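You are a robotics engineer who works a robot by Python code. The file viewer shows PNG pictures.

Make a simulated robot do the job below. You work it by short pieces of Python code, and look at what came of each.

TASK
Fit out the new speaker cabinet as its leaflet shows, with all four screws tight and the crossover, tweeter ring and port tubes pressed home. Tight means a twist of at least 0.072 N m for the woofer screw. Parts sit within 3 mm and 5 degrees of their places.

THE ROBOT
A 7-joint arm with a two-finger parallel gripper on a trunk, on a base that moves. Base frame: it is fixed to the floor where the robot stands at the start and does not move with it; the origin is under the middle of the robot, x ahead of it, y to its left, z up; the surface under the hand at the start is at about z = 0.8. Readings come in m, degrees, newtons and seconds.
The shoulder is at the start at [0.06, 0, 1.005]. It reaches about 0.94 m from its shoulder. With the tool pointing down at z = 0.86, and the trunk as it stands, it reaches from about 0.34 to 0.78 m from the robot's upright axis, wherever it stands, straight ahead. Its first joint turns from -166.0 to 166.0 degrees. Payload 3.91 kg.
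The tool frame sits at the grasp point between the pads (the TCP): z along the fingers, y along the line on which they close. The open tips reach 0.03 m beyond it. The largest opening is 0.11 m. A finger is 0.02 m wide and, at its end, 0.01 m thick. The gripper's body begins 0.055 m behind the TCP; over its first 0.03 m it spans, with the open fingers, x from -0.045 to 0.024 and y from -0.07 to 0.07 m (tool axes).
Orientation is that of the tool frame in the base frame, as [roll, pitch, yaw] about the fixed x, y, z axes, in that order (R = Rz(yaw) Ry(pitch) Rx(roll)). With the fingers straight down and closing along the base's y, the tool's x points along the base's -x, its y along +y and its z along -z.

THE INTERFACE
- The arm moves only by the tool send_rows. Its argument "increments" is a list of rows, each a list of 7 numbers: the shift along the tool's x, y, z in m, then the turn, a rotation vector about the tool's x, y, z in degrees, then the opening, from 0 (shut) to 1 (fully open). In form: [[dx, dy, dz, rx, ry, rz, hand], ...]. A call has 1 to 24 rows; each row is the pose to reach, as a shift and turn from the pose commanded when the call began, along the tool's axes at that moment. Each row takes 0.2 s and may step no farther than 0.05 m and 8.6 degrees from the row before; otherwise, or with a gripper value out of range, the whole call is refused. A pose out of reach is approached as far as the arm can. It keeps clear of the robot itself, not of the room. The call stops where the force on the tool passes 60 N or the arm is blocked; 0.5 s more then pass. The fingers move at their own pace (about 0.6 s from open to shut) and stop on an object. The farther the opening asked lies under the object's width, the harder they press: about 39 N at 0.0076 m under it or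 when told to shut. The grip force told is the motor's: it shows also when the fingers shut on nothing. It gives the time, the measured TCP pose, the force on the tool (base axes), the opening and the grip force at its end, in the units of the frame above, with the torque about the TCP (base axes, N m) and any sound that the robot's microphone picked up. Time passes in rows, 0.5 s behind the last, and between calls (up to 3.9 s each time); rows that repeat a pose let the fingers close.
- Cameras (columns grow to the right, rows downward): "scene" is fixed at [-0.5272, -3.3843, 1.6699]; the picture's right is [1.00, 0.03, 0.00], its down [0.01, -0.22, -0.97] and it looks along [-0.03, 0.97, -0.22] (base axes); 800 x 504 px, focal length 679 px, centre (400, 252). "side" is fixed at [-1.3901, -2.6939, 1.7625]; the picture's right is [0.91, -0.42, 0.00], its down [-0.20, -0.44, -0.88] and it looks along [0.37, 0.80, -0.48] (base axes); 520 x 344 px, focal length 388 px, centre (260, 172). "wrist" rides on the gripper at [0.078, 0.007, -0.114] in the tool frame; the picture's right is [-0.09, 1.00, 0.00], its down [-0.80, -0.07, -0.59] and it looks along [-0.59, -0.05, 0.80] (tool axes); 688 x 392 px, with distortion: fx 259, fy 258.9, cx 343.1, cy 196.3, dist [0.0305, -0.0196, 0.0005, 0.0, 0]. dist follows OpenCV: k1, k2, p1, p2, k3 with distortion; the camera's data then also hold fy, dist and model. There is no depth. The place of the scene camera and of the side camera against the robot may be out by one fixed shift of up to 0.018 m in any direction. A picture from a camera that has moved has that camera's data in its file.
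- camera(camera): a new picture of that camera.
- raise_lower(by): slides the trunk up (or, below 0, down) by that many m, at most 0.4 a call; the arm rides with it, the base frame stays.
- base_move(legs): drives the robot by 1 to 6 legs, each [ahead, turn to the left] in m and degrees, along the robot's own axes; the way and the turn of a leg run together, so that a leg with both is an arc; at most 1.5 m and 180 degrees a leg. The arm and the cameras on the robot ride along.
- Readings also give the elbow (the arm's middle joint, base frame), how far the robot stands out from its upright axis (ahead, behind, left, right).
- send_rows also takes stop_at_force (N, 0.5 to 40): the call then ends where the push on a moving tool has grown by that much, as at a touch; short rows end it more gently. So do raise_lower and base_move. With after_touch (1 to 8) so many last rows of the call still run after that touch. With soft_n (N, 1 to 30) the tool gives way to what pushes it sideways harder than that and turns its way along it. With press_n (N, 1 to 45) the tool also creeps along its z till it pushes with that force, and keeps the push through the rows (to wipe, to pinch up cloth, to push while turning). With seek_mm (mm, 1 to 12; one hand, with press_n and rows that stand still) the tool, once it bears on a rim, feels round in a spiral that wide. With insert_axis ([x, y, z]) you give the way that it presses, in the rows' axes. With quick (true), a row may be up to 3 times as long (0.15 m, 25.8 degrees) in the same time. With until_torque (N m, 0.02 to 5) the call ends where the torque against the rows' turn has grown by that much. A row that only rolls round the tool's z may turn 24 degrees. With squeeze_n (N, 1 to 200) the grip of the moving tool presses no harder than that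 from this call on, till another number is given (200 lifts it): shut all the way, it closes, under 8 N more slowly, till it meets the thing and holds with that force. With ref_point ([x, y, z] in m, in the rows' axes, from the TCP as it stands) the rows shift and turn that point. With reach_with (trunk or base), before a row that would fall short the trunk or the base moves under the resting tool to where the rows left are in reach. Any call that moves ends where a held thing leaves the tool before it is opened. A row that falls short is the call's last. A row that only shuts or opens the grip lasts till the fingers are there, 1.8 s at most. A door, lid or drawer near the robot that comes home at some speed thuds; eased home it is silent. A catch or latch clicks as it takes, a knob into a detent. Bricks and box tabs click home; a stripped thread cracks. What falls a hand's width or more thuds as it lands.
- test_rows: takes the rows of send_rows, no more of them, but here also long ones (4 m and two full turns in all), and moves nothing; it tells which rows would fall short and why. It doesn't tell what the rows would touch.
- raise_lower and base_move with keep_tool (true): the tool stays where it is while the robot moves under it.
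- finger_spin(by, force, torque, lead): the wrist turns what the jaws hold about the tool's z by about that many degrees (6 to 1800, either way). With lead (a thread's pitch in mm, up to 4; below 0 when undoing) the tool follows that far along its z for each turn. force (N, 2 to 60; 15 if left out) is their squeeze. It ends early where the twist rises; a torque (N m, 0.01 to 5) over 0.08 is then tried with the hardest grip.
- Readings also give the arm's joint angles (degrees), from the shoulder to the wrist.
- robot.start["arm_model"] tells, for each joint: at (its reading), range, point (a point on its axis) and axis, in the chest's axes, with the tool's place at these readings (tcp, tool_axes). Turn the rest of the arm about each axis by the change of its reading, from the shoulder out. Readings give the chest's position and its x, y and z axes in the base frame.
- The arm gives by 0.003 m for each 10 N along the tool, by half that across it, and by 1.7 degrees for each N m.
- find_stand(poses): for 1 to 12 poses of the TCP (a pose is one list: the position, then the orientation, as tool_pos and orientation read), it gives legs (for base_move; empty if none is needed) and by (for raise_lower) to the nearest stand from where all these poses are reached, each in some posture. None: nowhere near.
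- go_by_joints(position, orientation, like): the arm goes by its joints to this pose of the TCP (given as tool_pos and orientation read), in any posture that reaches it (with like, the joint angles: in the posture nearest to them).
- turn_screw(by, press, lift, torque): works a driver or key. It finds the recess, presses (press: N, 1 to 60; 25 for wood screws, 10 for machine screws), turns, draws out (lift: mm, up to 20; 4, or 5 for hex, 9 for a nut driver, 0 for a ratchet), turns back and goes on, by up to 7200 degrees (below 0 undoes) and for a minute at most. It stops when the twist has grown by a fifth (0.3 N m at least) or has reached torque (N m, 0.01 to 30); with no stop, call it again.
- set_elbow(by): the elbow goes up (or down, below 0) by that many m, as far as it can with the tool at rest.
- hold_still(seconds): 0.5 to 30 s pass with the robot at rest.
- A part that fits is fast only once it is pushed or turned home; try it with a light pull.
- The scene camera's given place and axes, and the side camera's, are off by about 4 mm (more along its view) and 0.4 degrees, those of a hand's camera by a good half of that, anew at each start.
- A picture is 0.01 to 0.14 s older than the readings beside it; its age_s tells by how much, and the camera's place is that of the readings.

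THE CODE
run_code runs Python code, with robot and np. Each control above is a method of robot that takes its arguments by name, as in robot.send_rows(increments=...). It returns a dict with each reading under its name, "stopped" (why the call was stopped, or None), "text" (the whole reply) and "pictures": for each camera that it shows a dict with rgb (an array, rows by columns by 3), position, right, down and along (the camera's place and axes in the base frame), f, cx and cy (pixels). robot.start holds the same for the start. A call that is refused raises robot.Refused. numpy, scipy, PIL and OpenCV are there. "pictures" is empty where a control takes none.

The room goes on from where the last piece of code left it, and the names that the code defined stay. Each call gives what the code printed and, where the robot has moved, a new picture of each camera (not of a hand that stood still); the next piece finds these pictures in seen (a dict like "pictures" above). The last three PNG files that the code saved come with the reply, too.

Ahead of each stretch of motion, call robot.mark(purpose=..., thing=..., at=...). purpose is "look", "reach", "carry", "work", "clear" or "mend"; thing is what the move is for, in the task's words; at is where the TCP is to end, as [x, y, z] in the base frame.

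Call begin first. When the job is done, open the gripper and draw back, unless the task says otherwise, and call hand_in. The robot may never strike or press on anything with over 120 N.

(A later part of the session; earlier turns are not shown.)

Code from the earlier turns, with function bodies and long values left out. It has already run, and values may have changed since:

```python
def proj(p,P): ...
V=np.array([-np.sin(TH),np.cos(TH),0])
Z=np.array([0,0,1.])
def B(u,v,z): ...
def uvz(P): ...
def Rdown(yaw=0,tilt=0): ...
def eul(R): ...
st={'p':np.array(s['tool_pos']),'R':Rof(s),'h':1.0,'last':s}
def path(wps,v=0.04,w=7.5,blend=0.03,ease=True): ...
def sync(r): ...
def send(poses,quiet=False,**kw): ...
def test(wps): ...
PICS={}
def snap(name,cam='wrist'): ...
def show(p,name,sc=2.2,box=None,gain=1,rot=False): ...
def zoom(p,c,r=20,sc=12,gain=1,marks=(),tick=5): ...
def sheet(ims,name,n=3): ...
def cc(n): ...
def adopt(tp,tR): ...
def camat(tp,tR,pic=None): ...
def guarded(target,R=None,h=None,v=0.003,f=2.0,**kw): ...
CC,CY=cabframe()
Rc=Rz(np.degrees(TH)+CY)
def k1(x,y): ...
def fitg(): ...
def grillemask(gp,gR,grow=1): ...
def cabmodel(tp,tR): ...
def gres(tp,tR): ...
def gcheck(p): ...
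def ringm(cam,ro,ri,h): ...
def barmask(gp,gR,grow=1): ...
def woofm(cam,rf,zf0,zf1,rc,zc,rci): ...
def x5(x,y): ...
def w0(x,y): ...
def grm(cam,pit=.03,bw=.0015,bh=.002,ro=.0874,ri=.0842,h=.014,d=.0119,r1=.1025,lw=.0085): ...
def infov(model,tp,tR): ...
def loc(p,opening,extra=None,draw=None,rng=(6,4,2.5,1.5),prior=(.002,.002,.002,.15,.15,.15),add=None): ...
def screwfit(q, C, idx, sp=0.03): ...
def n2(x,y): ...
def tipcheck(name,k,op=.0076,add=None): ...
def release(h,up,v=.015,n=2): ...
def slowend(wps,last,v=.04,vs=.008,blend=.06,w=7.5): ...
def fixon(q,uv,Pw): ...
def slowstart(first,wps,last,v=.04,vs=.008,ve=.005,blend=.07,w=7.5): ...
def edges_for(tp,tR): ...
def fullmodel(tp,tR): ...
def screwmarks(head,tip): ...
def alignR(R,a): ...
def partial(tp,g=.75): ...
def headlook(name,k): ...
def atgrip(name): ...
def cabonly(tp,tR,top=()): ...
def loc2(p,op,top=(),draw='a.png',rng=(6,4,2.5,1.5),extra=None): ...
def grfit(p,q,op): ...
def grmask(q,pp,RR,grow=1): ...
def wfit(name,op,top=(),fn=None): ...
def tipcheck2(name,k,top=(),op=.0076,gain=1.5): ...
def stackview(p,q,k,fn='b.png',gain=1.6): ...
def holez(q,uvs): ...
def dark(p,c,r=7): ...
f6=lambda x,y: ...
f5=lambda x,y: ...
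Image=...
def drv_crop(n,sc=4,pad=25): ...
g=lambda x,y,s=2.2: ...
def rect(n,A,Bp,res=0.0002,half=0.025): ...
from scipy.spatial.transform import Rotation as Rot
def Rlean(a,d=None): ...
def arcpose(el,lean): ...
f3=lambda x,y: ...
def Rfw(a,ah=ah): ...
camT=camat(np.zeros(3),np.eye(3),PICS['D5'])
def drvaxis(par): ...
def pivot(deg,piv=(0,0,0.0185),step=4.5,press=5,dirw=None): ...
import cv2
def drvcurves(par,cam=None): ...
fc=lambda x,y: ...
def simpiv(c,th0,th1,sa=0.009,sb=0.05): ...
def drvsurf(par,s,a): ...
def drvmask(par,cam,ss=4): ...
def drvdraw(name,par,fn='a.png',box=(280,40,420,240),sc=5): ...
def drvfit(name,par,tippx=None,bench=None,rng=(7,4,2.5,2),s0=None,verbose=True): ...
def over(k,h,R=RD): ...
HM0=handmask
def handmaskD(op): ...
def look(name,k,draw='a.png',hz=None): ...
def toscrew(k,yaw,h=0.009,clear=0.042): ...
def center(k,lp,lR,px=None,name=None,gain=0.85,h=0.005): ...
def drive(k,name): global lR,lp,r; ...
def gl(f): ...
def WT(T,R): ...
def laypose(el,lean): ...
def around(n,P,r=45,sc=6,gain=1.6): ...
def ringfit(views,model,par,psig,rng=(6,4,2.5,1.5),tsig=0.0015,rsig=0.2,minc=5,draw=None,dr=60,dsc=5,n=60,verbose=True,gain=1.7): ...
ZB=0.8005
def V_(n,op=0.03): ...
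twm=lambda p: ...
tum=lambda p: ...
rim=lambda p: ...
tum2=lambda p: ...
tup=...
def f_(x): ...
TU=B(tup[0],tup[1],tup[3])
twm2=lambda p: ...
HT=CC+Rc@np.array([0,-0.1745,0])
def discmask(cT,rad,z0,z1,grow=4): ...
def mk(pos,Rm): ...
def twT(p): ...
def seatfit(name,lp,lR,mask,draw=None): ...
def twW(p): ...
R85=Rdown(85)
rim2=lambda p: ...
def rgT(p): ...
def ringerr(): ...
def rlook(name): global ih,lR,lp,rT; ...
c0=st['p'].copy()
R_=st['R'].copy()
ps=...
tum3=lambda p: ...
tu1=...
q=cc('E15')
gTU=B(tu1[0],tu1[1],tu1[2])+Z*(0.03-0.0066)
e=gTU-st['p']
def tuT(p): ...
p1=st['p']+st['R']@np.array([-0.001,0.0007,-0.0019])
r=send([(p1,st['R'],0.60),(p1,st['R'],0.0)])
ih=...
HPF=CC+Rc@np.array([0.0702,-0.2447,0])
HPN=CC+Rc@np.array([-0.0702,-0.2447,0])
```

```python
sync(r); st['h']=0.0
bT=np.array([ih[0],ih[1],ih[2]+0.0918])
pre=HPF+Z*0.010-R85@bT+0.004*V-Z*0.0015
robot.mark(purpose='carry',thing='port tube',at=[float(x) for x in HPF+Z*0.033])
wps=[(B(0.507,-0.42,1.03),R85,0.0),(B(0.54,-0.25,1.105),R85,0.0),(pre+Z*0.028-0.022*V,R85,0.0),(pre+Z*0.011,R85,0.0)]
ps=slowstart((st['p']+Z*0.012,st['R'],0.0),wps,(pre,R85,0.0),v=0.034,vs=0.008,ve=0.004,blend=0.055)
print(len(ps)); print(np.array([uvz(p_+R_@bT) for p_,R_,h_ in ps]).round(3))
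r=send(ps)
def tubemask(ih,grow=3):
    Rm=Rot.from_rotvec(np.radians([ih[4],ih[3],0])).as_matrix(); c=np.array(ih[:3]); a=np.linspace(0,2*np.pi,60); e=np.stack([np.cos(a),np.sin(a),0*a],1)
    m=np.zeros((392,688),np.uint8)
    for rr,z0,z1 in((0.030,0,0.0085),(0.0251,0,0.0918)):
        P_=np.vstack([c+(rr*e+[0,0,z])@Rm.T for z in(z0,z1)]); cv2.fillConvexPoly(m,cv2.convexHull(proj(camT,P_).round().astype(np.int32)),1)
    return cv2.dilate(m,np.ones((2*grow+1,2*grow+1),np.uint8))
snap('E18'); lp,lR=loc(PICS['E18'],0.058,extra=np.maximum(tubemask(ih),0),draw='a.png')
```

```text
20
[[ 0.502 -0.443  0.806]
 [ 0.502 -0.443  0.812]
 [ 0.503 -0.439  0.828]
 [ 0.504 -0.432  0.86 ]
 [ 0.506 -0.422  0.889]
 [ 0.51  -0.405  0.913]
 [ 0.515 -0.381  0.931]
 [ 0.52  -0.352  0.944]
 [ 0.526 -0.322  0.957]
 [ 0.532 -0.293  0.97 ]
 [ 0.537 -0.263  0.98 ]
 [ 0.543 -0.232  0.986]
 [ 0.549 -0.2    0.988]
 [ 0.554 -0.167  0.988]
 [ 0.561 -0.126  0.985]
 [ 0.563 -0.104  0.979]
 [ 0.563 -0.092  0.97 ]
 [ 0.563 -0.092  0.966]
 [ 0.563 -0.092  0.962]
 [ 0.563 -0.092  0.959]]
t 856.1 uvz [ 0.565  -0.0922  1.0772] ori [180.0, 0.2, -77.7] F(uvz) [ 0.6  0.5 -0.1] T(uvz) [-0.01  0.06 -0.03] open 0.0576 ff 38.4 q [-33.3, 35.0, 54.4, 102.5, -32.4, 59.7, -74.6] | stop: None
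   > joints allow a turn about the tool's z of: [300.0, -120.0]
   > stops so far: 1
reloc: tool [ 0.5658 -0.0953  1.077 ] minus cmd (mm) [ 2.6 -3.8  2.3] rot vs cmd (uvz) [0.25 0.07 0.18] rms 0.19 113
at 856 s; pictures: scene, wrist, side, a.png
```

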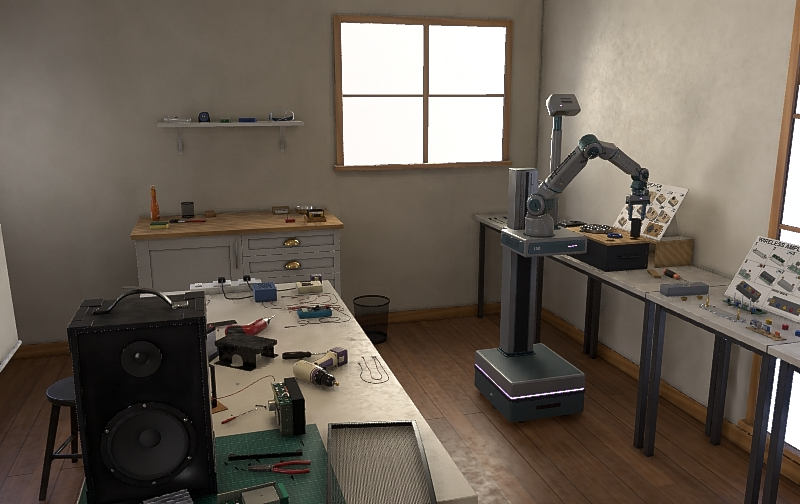

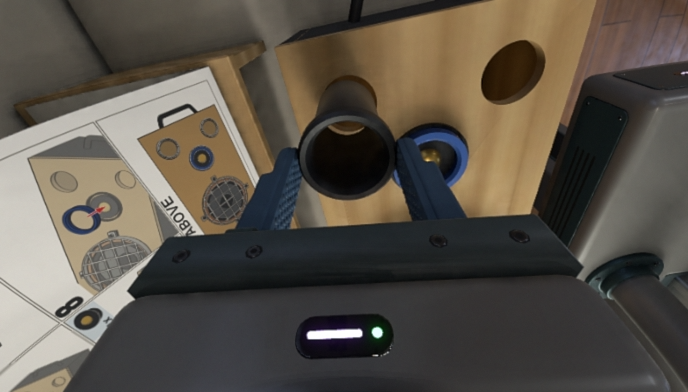

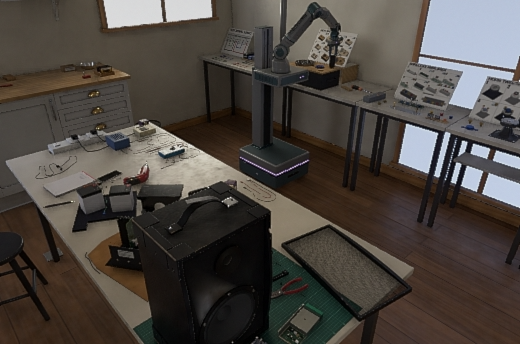

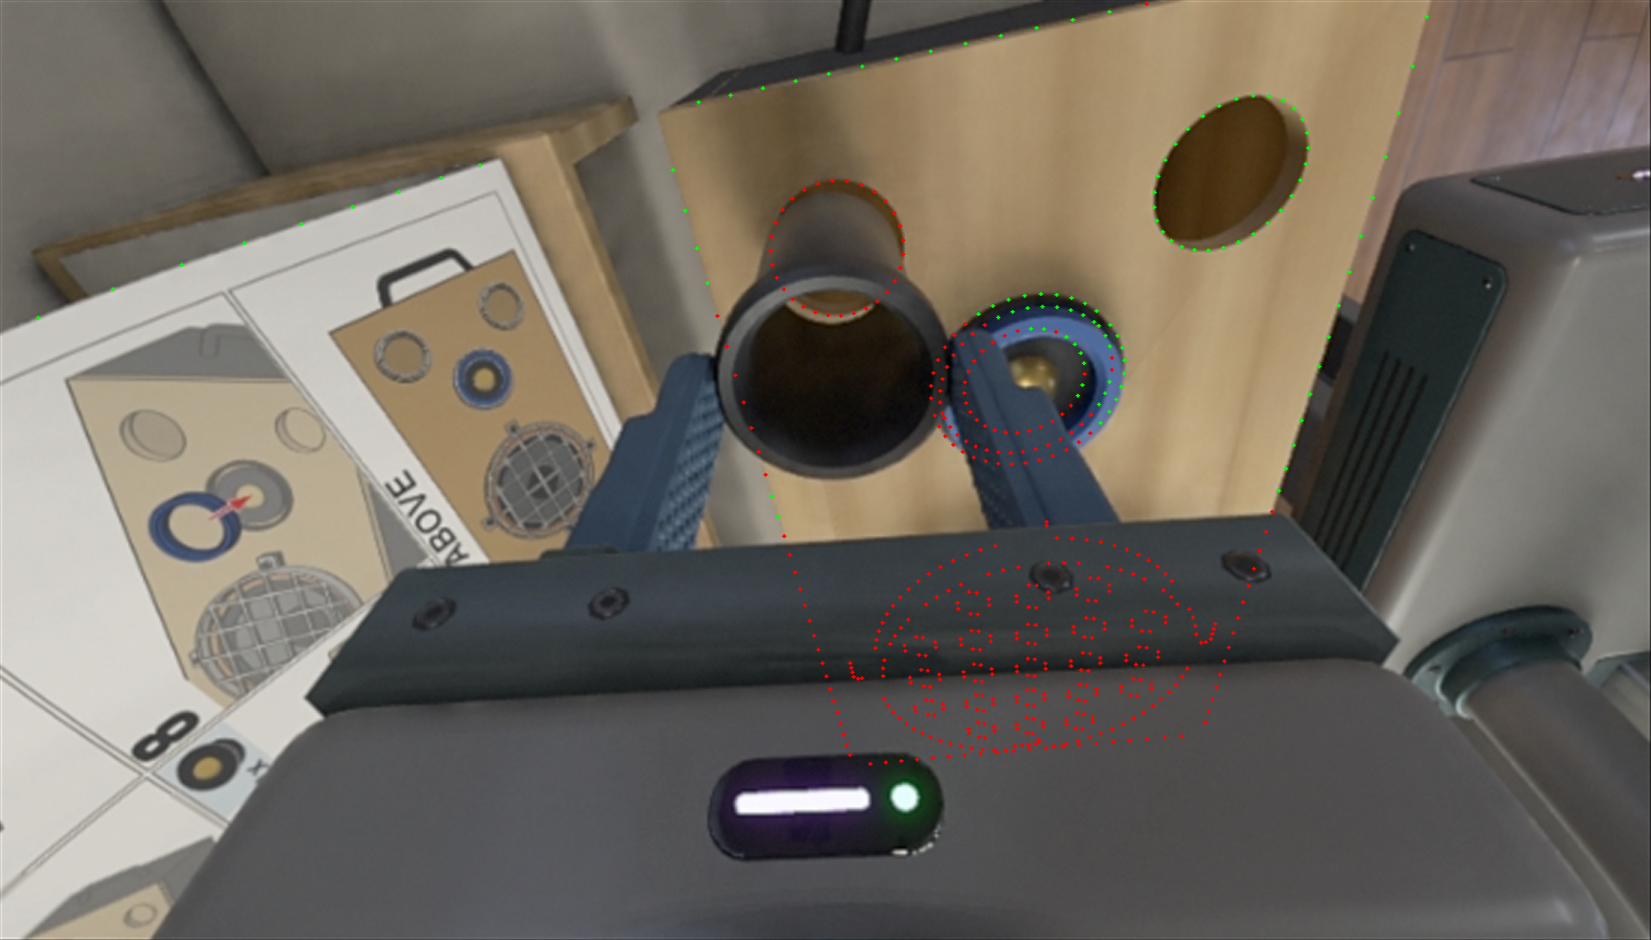

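```python
def worldmask(q,c,rad,z0,z1,grow=2):
    a=np.linspace(0,2*np.pi,60); P_=np.vstack([c+np.stack([rad*np.cos(a),rad*np.sin(a),z+0*a],1) for z in(z0,z1)])
    m=np.zeros((392,688),np.uint8)
    if ((P_-q['position'])@q['along']).min()<0.03: return m
    cv2.fillConvexPoly(m,cv2.convexHull(proj(q,P_).round().astype(np.int32)),1); return cv2.dilate(m,np.ones((2*grow+1,2*grow+1),np.uint8))
done_tubes=[]
def tlook(name,H,draw='a.png',hole=True):
    global lp,lR,ih,bT
    if name not in PICS: snap(name)
    q=cc(name); ex=np.maximum(tubemask(ih,2),worldmask(q,HT,0.0365,0.004,0.0135,1))
    for c in done_tubes: ex=np.maximum(ex,worldmask(q,c,0.031,0,0.009,3))
    lp,lR=loc(PICS[name],0.058,extra=ex,draw=None)
    ih=ringfit([(name,camT,HM0(0.058))],tuT,ih,[.001,.001,.0005,0.6,0.6],rng=(2,1.5,1.2),tsig=1e-6,rsig=1e-4,minc=3,n=90)
    Rm=Rot.from_rotvec(np.radians([ih[4],ih[3],0])).as_matrix(); bT=np.array(ih[:3])+Rm[:,2]*0.0918
    q=camat(lp,lR,PICS[name]); Bw=lp+lR@bT
    print('bottom - hole (mm)',(uvz(Bw-H)*1000).round(1),'tube lean',np.degrees(uvz(lR@Rm[:,2])[:2]).round(2))
    a=np.linspace(0,2*np.pi,48,endpoint=False); e=np.stack([np.cos(a),np.sin(a),0*a],1); c=proj(q,H)
    im=zoom(PICS[name],c+[0,-3],r=42,sc=11,gain=1.9,tick=10); x0=np.round(c+[0,-3])-42
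    M=np.array([[11,0,(42-c[0])*11],[0,11,(42-c[1])*11]]); im=np.clip(cv2.warpAffine(np.ascontiguousarray(PICS[name]['rgb']),M,(924,924),flags=cv2.INTER_CUBIC)*1.9,0,255).astype(np.uint8)
    for P_,col in((H+0.0252*e,(0,255,0)),(Bw+0.0251*e@(lR@Rm).T,(255,0,0))):
        for u in (proj(q,P_)-c+42)*11: cv2.circle(im,(int(u[0]+.5),int(u[1]+.5)),2,col,-1)
    Image.fromarray(im).save(draw); return Rm
Rm=tlook('E18',HPF)
```

```text
reloc: tool [ 0.5655 -0.0955  1.0775] minus cmd (mm) [ 2.4 -3.9  2.8] rot vs cmd (uvz) [ 0.34 -0.07  0.19] rms 0.17 83
par [ 0.0007 -0.      0.0239 -0.2999  0.0535] sd [0.0001 0.0001 0.0001 0.0751 0.0867] n 152
bottom - hole (mm) [ 2.6  0.9 11.6] tube lean [0.15 0.64]
at 856 s; pictures: a.png
```

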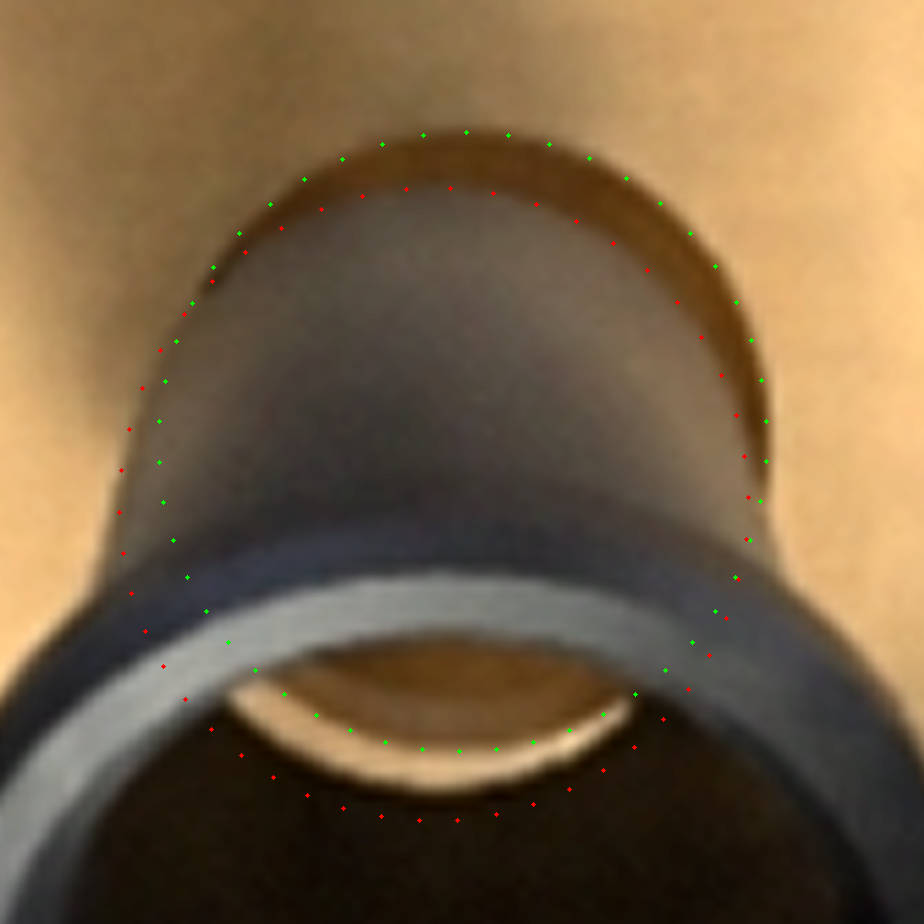

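```python
import inspect
print(st)
print(uvz(lp), ih, bT)
```

```text
{'p': array([0.5649, 0.08  , 1.0747]), 'R': array([[ 0.213, -0.977,  0.   ],
       [-0.977, -0.213, -0.   ],
       [ 0.   ,  0.   , -1.   ]]), 'h': np.float64(0.0), 'last': {'stopped': None, 'text': "time_s: 856.1\ntool_pos: [0.5669, 0.08, 1.0772]\norientation: [180.0, 0.2, -77.7]\nforce: [0.4, 0.6, -0.1]\ntorque: [-0.03, 0.05, -0.03]\nopening: 0.0576\nfinger_force: 38.4\njoint angles: [-33.3, 35.0, 54.4, 102.5, -32.4, 59.7, -74.6]\nelbow: [0.2713, -0.051, 1.4299]\njoints allow a turn about the tool's z of: [300.0, -120.0]\ntrunk travel left (down, up): [-0.577, 0.033]\nrobot x, y, heading: [0.0515, 0.1299, -72.1]\nstands out: [0.313, 0.25, 0.531, 0.258]\nchest position: [0.0559, 0.1283, 1.133]\nchest axes: [[0.3085, -0.9512, -0.0002], [0.9512, 0.3085, -0.0003], [0.0004, -0.0001, 1.0]]\nstops so far: 1", 'time_s': 856.1, 'tool_pos': [0.5669, 0.08, 1.0772], 'orientation': [180.0, 0.2, -77.7], 'force': [0.4, 0.6, -0.1], 'torque': [-0.03, 0.05, -0.03], 'opening': 0.0576, 'finger_force': 38.4, 'joint angles': [-33.3, 35.0, 54.4, 102.5, -32.4, 59.7, -74.6], 'elbow': [0.2713, -0.051, 1.4299], "joints allow a turn about the tool's z of": [300.0, -120.0], 'trunk travel left (down, up)': [-0.577, 0.033], 'robot x, y, heading': [0.0515, 0.1299, -72.1], 'stands out': [0.313, 0.25, 0.531, 0.258], 'chest position': [0.0559, 0.1283, 1.133], 'chest axes': [[0.3085, -0.9512, -0.0002], [0.9512, 0.3085, -0.0003], [0.0004, -0.0001, 1.0]], 'stops so far': 1, 'pictures': {}}}
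[ 0.5655 -0.0955  1.0775] [ 0.0007 -0.      0.0239 -0.2999  0.0535] [ 0.0002 -0.0001  0.1157]
at 856 s; pictures: none, as the robot has not moved
```

```python
adopt(lp,lR); st['h']=0.0
def tube_target(H,dz,gain=0.85,gl=0.8):
    Rm=Rot.from_rotvec(np.radians([ih[4],ih[3],0])).as_matrix()
    ax=lR@Rm[:,2]; rv=np.cross(ax,[0,0,-1.]); Rn=Rot.from_rotvec(rv*gl).as_matrix()@lR
    Bw=lp+lR@bT; d=H-Bw; Bn=Bw+np.array([d[0]*gain,d[1]*gain,d[2]+dz])
    return Bn-Rn@bT,Rn
pT,RT=tube_target(HPF,0.003)
print(uvz(pT),eul(RT))
robot.mark(purpose='carry',thing='port tube',at=[float(x) for x in pT])
r=send(path([(pT,RT,0.0)],v=0.004))
Rm=tlook('E19',HPF)
print(uvz(lp),ih)
```

```text
[ 0.5635 -0.0952  1.0689] [179.9654  -0.1705 -77.5133]
t 857.2 uvz [ 0.563  -0.0921  1.068 ] ori [179.8, -0.4, -77.5] F(uvz) [ 0.9  1.  -0.3] T(uvz) [-0.03  0.01 -0.02] open 0.0576 ff 39.1 q [-33.8, 35.3, 53.6, 103.5, -33.4, 58.5, -73.7] | stop: None
   > joints allow a turn about the tool's z of: [300.0, -120.0]
   > stops so far: 1
reloc: tool [ 0.5632 -0.0949  1.0678] minus cmd (mm) [-0.3  0.3 -1. ] rot vs cmd (uvz) [ 0.03  0.05 -0.04] rms 0.21 78
par [ 0.001  -0.      0.0233  0.5276 -0.1139] sd [0.0001 0.0001 0.0001 0.0759 0.0936] n 149
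bottom - hole (mm) [-0.4 -1.   2.6] tube lean [-0.26 -0.65]
[ 0.5632 -0.0949  1.0678] [ 0.001  -0.      0.0233  0.5276 -0.1139]
at 857 s; pictures: scene, wrist, side, a.png
```

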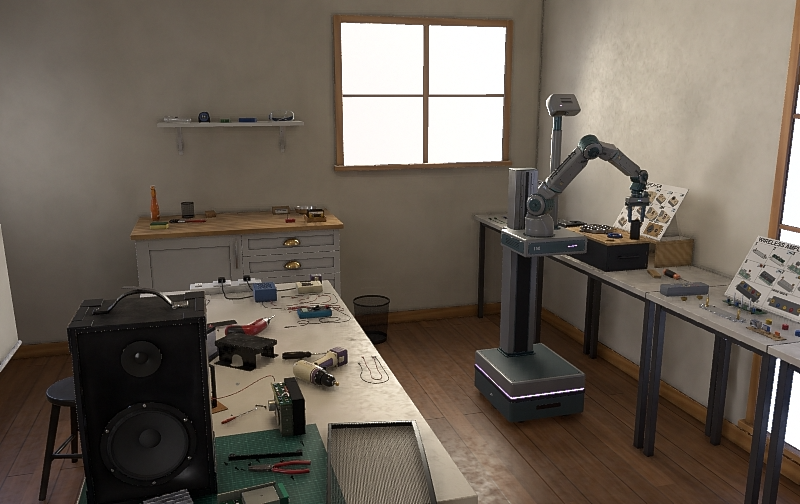

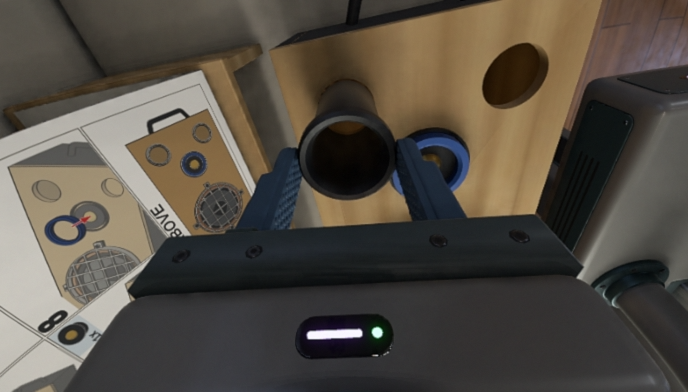

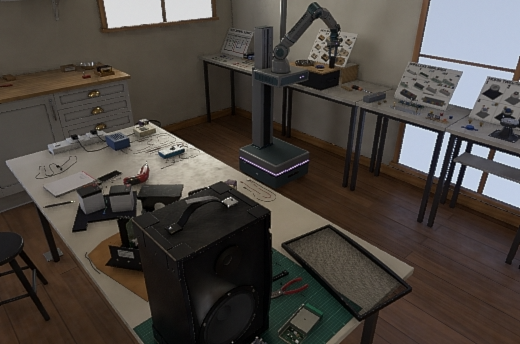

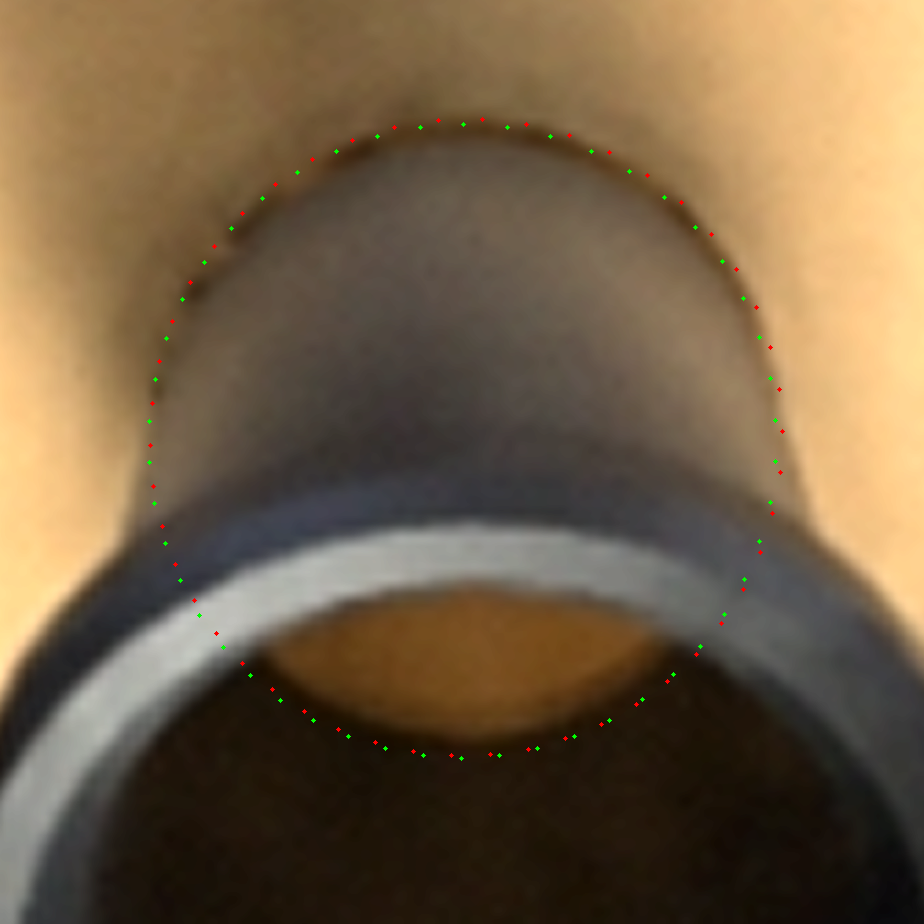

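```python
ih=np.array([0.0007,0.0,0.0239,-0.2999,0.0535]); Rm=Rot.from_rotvec(np.radians([ih[4],ih[3],0])).as_matrix(); bT=np.array(ih[:3])+Rm[:,2]*0.0918
print('bottom-hole',uvz(lp+lR@bT-HPF)*1000,np.degrees(uvz(lR@Rm[:,2])[:2]))
tg=st['p']+np.array([0,0,-0.016])
robot.mark(purpose='carry',thing='port tube',at=[float(x) for x in (st['p']+[0,0,-0.086])])
r=guarded(tg,v=0.002,f=4.0)
```

```text
bottom-hole [-0.0521  0.5549  1.9293] [-0.0207  0.1574]
t 859.3 uvz [ 0.5634 -0.0912  1.0522] ori [179.8, -0.7, -77.5] F(uvz) [-0.9  0.3 -0.8] T(uvz) [-0.    0.05 -0.01] open 0.0576 ff 39.0 q [-34.8, 36.3, 52.3, 104.5, -34.8, 56.8, -72.5] | stop: None
   > joints allow a turn about the tool's z of: [300.0, -120.0]
   > stops so far: 1
at 859 s; pictures: scene, wrist, side
```

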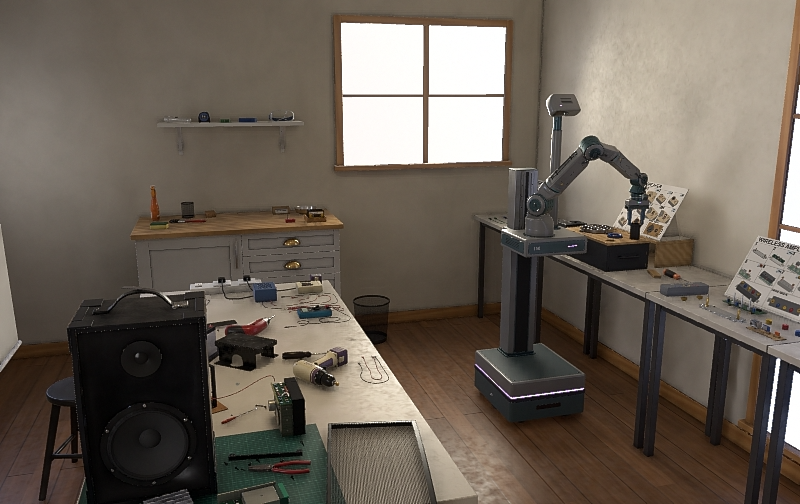

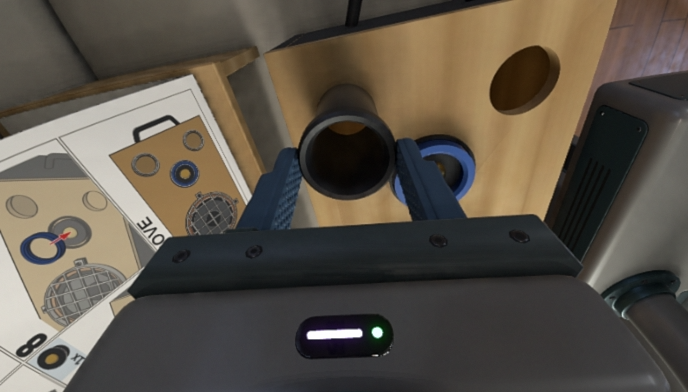

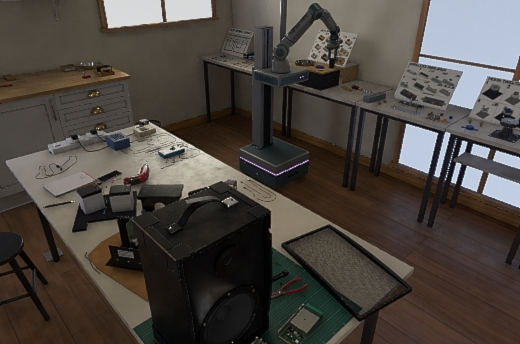

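```python
tg=st['p'].copy(); tg[2]=0.9855
r=guarded(tg,v=0.005,f=6.0)
p_=snap('E20')
ex=np.maximum(tubemask(ih,2),worldmask(cc('E20'),HT,0.0365,0.004,0.0135,1))
lp,lR=loc(PICS['E20'],0.058,extra=ex)
print('collar underside above baffle',(lp[2]-ih[2]-0.0084-HPF[2])*1000)
```

```text
t 862.5 uvz [ 0.5629 -0.0916  0.9852] ori [179.9, -0.7, -77.5] F(uvz) [ 2.4 -1.   0.3] T(uvz) [-0.01 -0.03  0.04] open 0.0576 ff 39.0 q [-38.5, 41.7, 46.8, 107.4, -40.9, 49.0, -68.0] | stop: None
   > joints allow a turn about the tool's z of: [310.0, -120.0]
   > stops so far: 1
reloc: tool [ 0.5622 -0.0944  0.9856] minus cmd (mm) [-1.3  0.8  0.1] rot vs cmd (uvz) [-0.31 -0.23  0.01] rms 0.26 68
collar underside above baffle 3.097621301186626
at 862 s; pictures: scene, wrist, side
```

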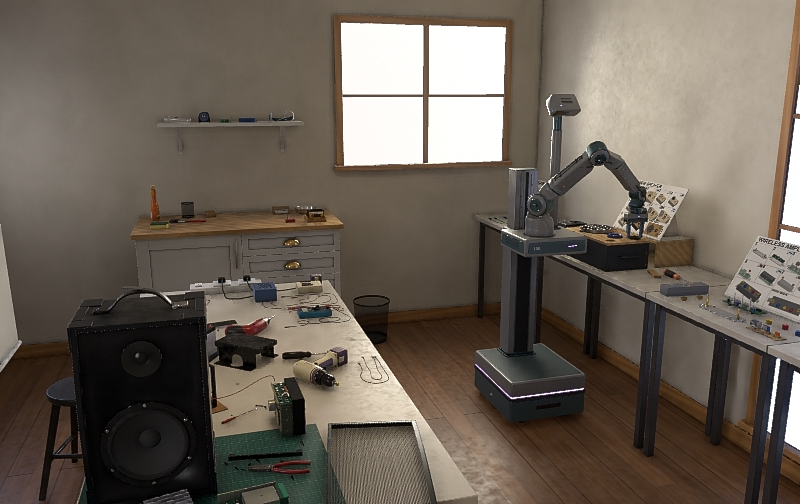

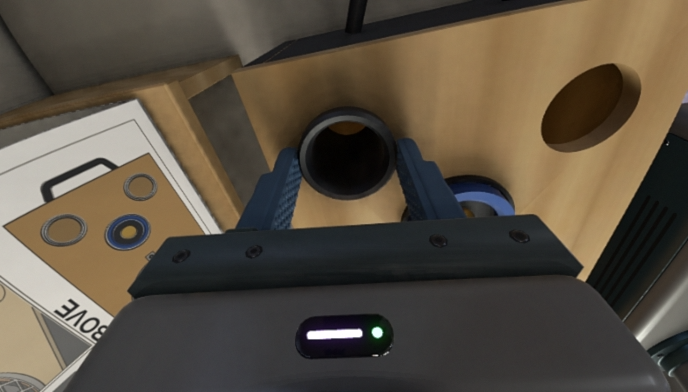

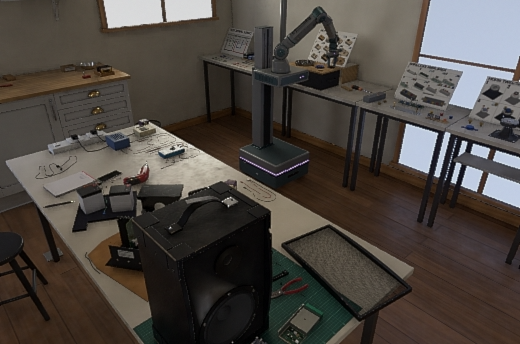

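```python
p_top=st['p'].copy()
tg=p_top+np.array([0,0,-0.009])
robot.mark(purpose='work',thing='port tube',at=[float(x) for x in (p_top+[0,0,-0.003])])
r=send(path([(tg,None,0.0)],v=0.0015,ease=False))
p_=snap('E21')
ex=np.maximum(tubemask(ih,2),worldmask(cc('E21'),HT,0.0365,0.004,0.0135,1))
lp,lR=loc(PICS['E21'],0.058,extra=ex)
ih2=ringfit([('E21',camT,HM0(0.058))],tuT,ih,[.001,.001,.001,0.01,0.01],rng=(2,1.5,1.2),tsig=1e-6,rsig=1e-4,minc=3,n=90)
print('collar underside above baffle',(lp[2]-ih2[2]-0.0084-HPF[2])*1000)
```

```text
t 863.9 uvz [ 0.5625 -0.0924  0.9812] ori [-179.9, -0.3, -77.5] F(uvz) [-1.2  1.4 16.1] T(uvz) [ 0.17  0.02 -0.01] open 0.0576 ff 38.5 q [-38.6, 42.3, 46.5, 107.1, -41.1, 48.7, -68.0] | stop: None
   > joints allow a turn about the tool's z of: [310.0, -120.0]
   > heard: snap
   > stops so far: 1
reloc: tool [ 0.5627 -0.0947  0.9821] minus cmd (mm) [-0.9  0.5  5.6] rot vs cmd (uvz) [-0.17 -0.33  0.04] rms 0.25 66
par [ 0.0007 -0.0001  0.0238 -0.2989  0.0538] sd [0.0001 0.     0.0002 0.01   0.01  ] n 128
collar underside above baffle -0.38935891745384144
at 864 s; pictures: scene, wrist, side
```

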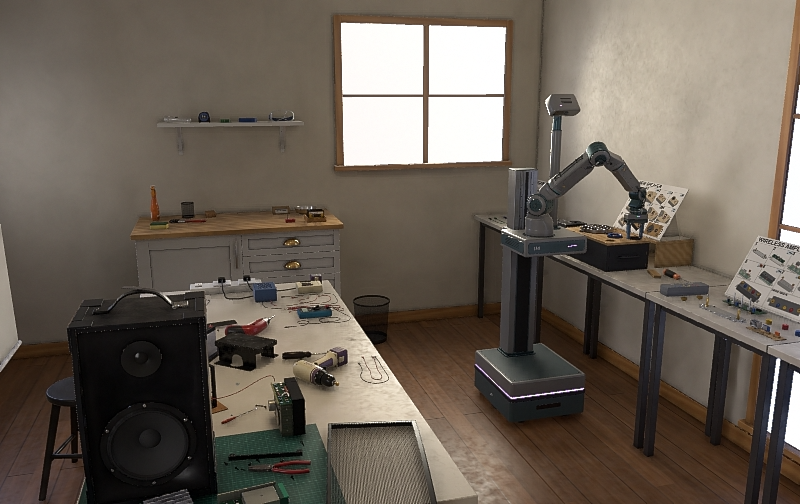

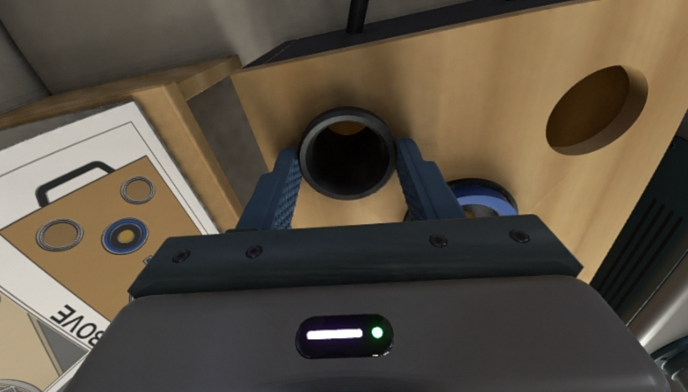

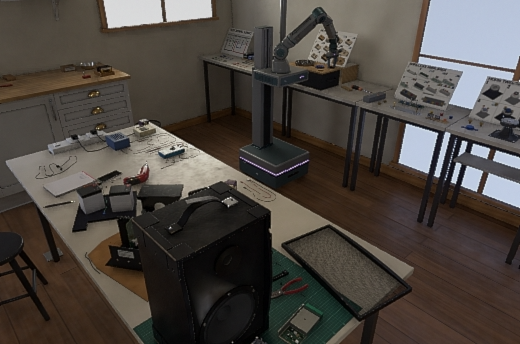

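```python
tg=st['p']+np.array([0,0,0.0085])
robot.mark(purpose='work',thing='port tube',at=[float(x) for x in tg])
r=send(path([(tg,None,0.0)],v=0.003,ease=False))
p_=snap('E22')
lp,lR=loc(PICS['E22'],0.058,extra=ex)
ih2=ringfit([('E22',camT,HM0(0.058))],tuT,ih,[.001,.001,.001,0.01,0.01],rng=(2,1.5,1.2),tsig=1e-6,rsig=1e-4,minc=3,n=90)
print('collar underside above baffle',(lp[2]-ih2[2]-0.0084-HPF[2])*1000)
```

```text
t 864.7 uvz [ 0.5625 -0.0924  0.9812] ori [-179.9, -0.3, -77.5] F(uvz) [-0.7  1.4 -8.5] T(uvz) [ 0.02 -0.21  0.03] open 0.0576 ff 39.0 q [-38.5, 42.0, 46.6, 107.4, -41.0, 48.6, -68.0] | stop: None
   > joints allow a turn about the tool's z of: [310.0, -120.0]
   > stops so far: 1
reloc: tool [ 0.5627 -0.0948  0.9821] minus cmd (mm) [-0.9  0.5 -2.9] rot vs cmd (uvz) [-0.14 -0.31  0.04] rms 0.24 66
par [ 0.0007 -0.0001  0.0239 -0.3     0.0537] sd [0.0001 0.     0.0002 0.01   0.01  ] n 128
collar underside above baffle -0.42187519194025747
at 865 s; pictures: scene, wrist, side
```

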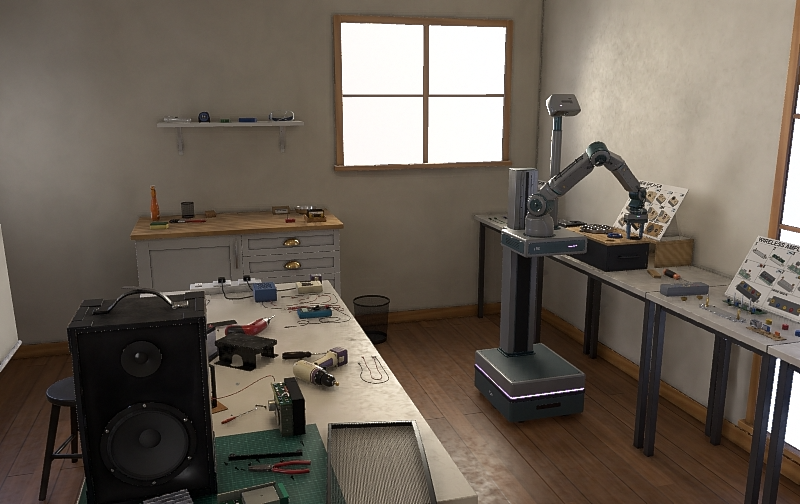

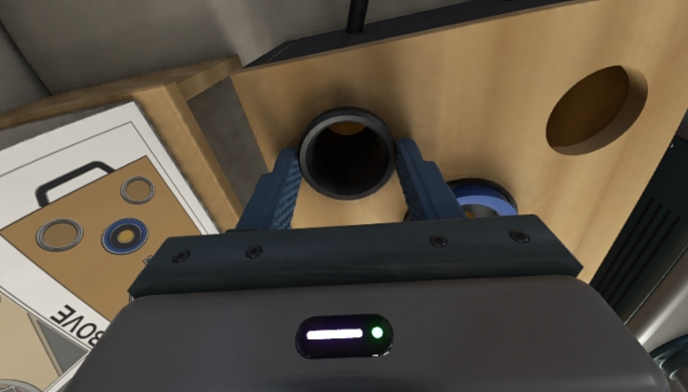

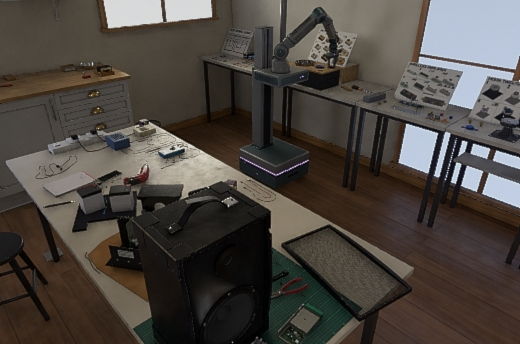

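```python
done_tubes.append(HPF)
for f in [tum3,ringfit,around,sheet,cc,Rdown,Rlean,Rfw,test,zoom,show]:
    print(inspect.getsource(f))
P2=B(0.83,0.34,0.892)
for n in PICS:
    try:
        q=cc(n); d=(P2-q['position'])@q['along']
        if d>0.05:
            c=proj(q,P2)
            if 0<c[0]<688 and 0<c[1]<392: print(n,c.round(),round(d,2),uvz(q['position']).round(2))
    except Exception as e: pass
```

```text
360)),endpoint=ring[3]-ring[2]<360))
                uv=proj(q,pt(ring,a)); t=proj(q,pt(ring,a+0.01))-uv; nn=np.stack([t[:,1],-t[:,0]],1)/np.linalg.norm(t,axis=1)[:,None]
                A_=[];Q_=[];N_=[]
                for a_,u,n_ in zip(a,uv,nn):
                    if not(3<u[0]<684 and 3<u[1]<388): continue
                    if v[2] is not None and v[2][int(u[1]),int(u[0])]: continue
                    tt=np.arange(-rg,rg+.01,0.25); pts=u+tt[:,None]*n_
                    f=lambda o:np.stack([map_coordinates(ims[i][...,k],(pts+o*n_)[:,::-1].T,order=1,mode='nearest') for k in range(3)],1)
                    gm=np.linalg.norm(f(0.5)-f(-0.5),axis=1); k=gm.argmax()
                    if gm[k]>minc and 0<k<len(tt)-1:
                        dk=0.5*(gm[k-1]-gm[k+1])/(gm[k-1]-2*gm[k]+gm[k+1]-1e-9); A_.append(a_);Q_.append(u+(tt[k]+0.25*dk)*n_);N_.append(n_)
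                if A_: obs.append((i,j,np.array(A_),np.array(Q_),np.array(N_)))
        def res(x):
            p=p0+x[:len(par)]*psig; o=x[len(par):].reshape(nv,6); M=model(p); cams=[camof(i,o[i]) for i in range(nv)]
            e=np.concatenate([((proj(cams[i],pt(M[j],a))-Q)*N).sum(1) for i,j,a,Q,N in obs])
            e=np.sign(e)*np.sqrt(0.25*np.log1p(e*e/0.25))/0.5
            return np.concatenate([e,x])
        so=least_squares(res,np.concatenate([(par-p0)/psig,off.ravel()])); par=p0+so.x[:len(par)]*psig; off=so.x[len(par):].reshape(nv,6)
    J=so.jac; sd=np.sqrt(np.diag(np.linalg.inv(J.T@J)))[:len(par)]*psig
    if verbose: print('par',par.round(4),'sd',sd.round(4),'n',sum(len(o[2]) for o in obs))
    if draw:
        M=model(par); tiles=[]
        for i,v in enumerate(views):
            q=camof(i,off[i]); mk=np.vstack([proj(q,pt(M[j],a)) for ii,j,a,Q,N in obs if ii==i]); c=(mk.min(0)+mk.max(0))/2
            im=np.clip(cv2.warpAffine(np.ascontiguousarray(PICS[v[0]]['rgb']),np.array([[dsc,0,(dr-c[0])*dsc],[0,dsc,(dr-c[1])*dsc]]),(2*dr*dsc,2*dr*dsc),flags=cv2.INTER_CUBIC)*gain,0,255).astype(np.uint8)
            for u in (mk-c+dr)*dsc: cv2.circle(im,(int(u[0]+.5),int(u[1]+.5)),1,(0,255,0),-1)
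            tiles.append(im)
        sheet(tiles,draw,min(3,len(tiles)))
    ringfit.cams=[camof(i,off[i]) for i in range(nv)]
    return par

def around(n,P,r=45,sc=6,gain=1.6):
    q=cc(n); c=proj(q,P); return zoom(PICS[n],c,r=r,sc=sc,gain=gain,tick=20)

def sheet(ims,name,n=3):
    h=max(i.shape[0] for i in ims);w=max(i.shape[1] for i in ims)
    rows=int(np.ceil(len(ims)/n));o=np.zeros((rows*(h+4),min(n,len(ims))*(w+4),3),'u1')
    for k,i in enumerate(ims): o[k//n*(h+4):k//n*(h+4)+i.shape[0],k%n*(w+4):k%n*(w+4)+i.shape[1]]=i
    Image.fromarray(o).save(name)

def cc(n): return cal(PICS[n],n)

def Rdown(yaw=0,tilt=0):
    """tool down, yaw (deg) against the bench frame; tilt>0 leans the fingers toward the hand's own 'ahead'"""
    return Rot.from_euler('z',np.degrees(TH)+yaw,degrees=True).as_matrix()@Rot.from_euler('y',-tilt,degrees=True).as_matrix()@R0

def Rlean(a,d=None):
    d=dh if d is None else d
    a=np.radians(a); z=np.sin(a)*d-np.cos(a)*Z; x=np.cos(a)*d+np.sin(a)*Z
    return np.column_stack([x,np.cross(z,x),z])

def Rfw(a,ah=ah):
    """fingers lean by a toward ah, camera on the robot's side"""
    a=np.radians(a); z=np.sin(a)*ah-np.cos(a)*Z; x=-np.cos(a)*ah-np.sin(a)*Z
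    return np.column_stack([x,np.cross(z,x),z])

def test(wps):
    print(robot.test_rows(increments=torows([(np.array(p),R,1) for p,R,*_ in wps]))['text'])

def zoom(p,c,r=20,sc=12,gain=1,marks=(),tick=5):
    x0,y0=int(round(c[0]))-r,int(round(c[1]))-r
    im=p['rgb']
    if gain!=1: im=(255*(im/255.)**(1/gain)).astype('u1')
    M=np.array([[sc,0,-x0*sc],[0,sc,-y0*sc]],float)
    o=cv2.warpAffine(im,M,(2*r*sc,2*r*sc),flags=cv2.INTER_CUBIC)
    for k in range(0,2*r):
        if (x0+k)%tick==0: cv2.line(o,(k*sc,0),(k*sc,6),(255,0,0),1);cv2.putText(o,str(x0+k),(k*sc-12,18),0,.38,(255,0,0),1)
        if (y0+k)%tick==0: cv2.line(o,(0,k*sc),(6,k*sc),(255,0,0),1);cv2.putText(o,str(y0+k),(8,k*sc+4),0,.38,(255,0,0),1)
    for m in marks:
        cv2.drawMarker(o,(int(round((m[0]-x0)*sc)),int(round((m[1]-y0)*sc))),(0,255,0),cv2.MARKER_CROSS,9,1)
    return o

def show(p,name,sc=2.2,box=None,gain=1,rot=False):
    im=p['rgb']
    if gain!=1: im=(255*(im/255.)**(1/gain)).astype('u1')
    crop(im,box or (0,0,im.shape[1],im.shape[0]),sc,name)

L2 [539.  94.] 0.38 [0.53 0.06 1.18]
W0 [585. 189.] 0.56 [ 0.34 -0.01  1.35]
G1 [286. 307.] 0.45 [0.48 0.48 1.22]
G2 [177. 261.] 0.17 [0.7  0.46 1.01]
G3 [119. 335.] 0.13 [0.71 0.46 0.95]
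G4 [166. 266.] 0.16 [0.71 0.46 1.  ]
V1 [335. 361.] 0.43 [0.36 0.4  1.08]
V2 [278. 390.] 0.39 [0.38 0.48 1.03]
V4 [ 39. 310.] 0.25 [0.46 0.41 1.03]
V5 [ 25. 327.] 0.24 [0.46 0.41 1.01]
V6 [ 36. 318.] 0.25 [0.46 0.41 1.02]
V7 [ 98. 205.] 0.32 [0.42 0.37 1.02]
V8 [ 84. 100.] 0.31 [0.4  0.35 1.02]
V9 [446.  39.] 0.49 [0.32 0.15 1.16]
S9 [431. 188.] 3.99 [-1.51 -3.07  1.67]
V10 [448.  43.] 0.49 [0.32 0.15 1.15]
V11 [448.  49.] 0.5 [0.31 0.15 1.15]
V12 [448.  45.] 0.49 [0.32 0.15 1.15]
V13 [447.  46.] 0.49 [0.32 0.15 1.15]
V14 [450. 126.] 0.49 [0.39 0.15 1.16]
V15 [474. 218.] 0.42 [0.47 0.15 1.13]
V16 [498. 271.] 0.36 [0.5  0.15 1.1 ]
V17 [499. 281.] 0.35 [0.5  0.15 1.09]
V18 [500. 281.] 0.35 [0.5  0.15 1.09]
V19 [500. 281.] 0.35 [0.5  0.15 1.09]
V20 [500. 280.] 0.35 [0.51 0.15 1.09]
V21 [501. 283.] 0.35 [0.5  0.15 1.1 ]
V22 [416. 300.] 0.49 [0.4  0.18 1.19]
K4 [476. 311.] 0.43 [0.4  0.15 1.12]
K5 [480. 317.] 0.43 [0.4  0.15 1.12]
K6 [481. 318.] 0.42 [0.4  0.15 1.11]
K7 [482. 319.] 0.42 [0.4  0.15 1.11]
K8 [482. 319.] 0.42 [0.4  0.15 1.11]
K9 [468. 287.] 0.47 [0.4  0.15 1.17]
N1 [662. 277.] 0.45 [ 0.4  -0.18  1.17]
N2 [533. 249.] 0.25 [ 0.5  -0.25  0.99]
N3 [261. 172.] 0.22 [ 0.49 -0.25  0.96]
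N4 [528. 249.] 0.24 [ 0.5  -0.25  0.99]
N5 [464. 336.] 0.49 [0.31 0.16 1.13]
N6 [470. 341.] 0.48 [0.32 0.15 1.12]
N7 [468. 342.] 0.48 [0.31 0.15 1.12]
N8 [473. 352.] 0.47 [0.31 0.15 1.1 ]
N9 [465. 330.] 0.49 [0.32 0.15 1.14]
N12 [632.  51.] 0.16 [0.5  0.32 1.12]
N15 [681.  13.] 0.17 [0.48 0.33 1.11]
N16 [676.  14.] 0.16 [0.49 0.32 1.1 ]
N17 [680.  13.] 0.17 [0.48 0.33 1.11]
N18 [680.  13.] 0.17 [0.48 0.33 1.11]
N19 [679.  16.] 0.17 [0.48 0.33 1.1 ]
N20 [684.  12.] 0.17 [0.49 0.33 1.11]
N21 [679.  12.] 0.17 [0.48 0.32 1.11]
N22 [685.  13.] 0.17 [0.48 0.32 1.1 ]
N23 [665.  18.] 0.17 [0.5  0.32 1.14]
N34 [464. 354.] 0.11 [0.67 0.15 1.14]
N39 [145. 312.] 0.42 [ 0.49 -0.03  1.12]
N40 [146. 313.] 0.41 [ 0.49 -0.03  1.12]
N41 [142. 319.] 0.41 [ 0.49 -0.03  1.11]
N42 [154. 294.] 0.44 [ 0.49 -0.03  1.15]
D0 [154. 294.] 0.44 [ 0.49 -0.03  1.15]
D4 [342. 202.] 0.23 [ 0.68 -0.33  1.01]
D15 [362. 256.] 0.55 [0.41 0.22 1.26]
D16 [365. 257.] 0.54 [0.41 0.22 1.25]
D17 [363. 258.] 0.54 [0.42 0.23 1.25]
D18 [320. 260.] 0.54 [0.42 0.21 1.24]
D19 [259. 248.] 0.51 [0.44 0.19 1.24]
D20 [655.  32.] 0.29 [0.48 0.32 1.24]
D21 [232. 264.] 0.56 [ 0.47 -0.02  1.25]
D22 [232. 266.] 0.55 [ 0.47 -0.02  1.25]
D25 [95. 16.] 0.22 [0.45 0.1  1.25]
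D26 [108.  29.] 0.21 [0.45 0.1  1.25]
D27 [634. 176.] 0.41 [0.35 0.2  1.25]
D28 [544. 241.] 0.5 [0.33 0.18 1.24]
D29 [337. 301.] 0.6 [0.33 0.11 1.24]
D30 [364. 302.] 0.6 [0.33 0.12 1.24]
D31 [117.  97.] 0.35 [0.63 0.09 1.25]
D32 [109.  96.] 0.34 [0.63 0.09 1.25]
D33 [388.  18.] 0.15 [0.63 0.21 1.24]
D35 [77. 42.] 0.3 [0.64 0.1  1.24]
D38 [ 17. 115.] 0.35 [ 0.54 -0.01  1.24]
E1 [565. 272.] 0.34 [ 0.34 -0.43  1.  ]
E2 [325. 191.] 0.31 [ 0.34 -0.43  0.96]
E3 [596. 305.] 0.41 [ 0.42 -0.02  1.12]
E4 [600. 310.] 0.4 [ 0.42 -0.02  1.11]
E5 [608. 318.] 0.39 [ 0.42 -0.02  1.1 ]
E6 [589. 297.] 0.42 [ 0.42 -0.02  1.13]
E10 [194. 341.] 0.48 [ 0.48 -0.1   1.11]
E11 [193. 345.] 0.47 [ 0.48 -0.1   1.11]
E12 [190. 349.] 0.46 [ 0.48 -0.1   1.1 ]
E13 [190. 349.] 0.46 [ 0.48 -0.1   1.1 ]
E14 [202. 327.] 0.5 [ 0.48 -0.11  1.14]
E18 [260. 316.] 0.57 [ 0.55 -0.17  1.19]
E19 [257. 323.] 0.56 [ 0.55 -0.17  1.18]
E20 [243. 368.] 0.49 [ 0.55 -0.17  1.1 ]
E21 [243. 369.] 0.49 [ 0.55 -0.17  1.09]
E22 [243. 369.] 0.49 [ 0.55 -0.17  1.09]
at 865 s; pictures: none, as the robot has not moved
```

```python
names=['G1','G2','G3','G4','V4','V7','V8','D27','D20','D31','L2','D28']
ims=[]
for n in names:
    im=around(n,B(0.83,0.34,0.86),r=70,sc=3,gain=1.7); cv2.putText(im,n,(5,410),0,.8,(255,255,0),2); ims.append(im)
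sheet(ims,'a.png',4)
show(PICS['G4'],'b.png',sc=2,gain=1.5)
show(PICS['D27'],'c.png',sc=2,gain=1.5)
```

```text
at 865 s; pictures: a.png, b.png, c.png
```

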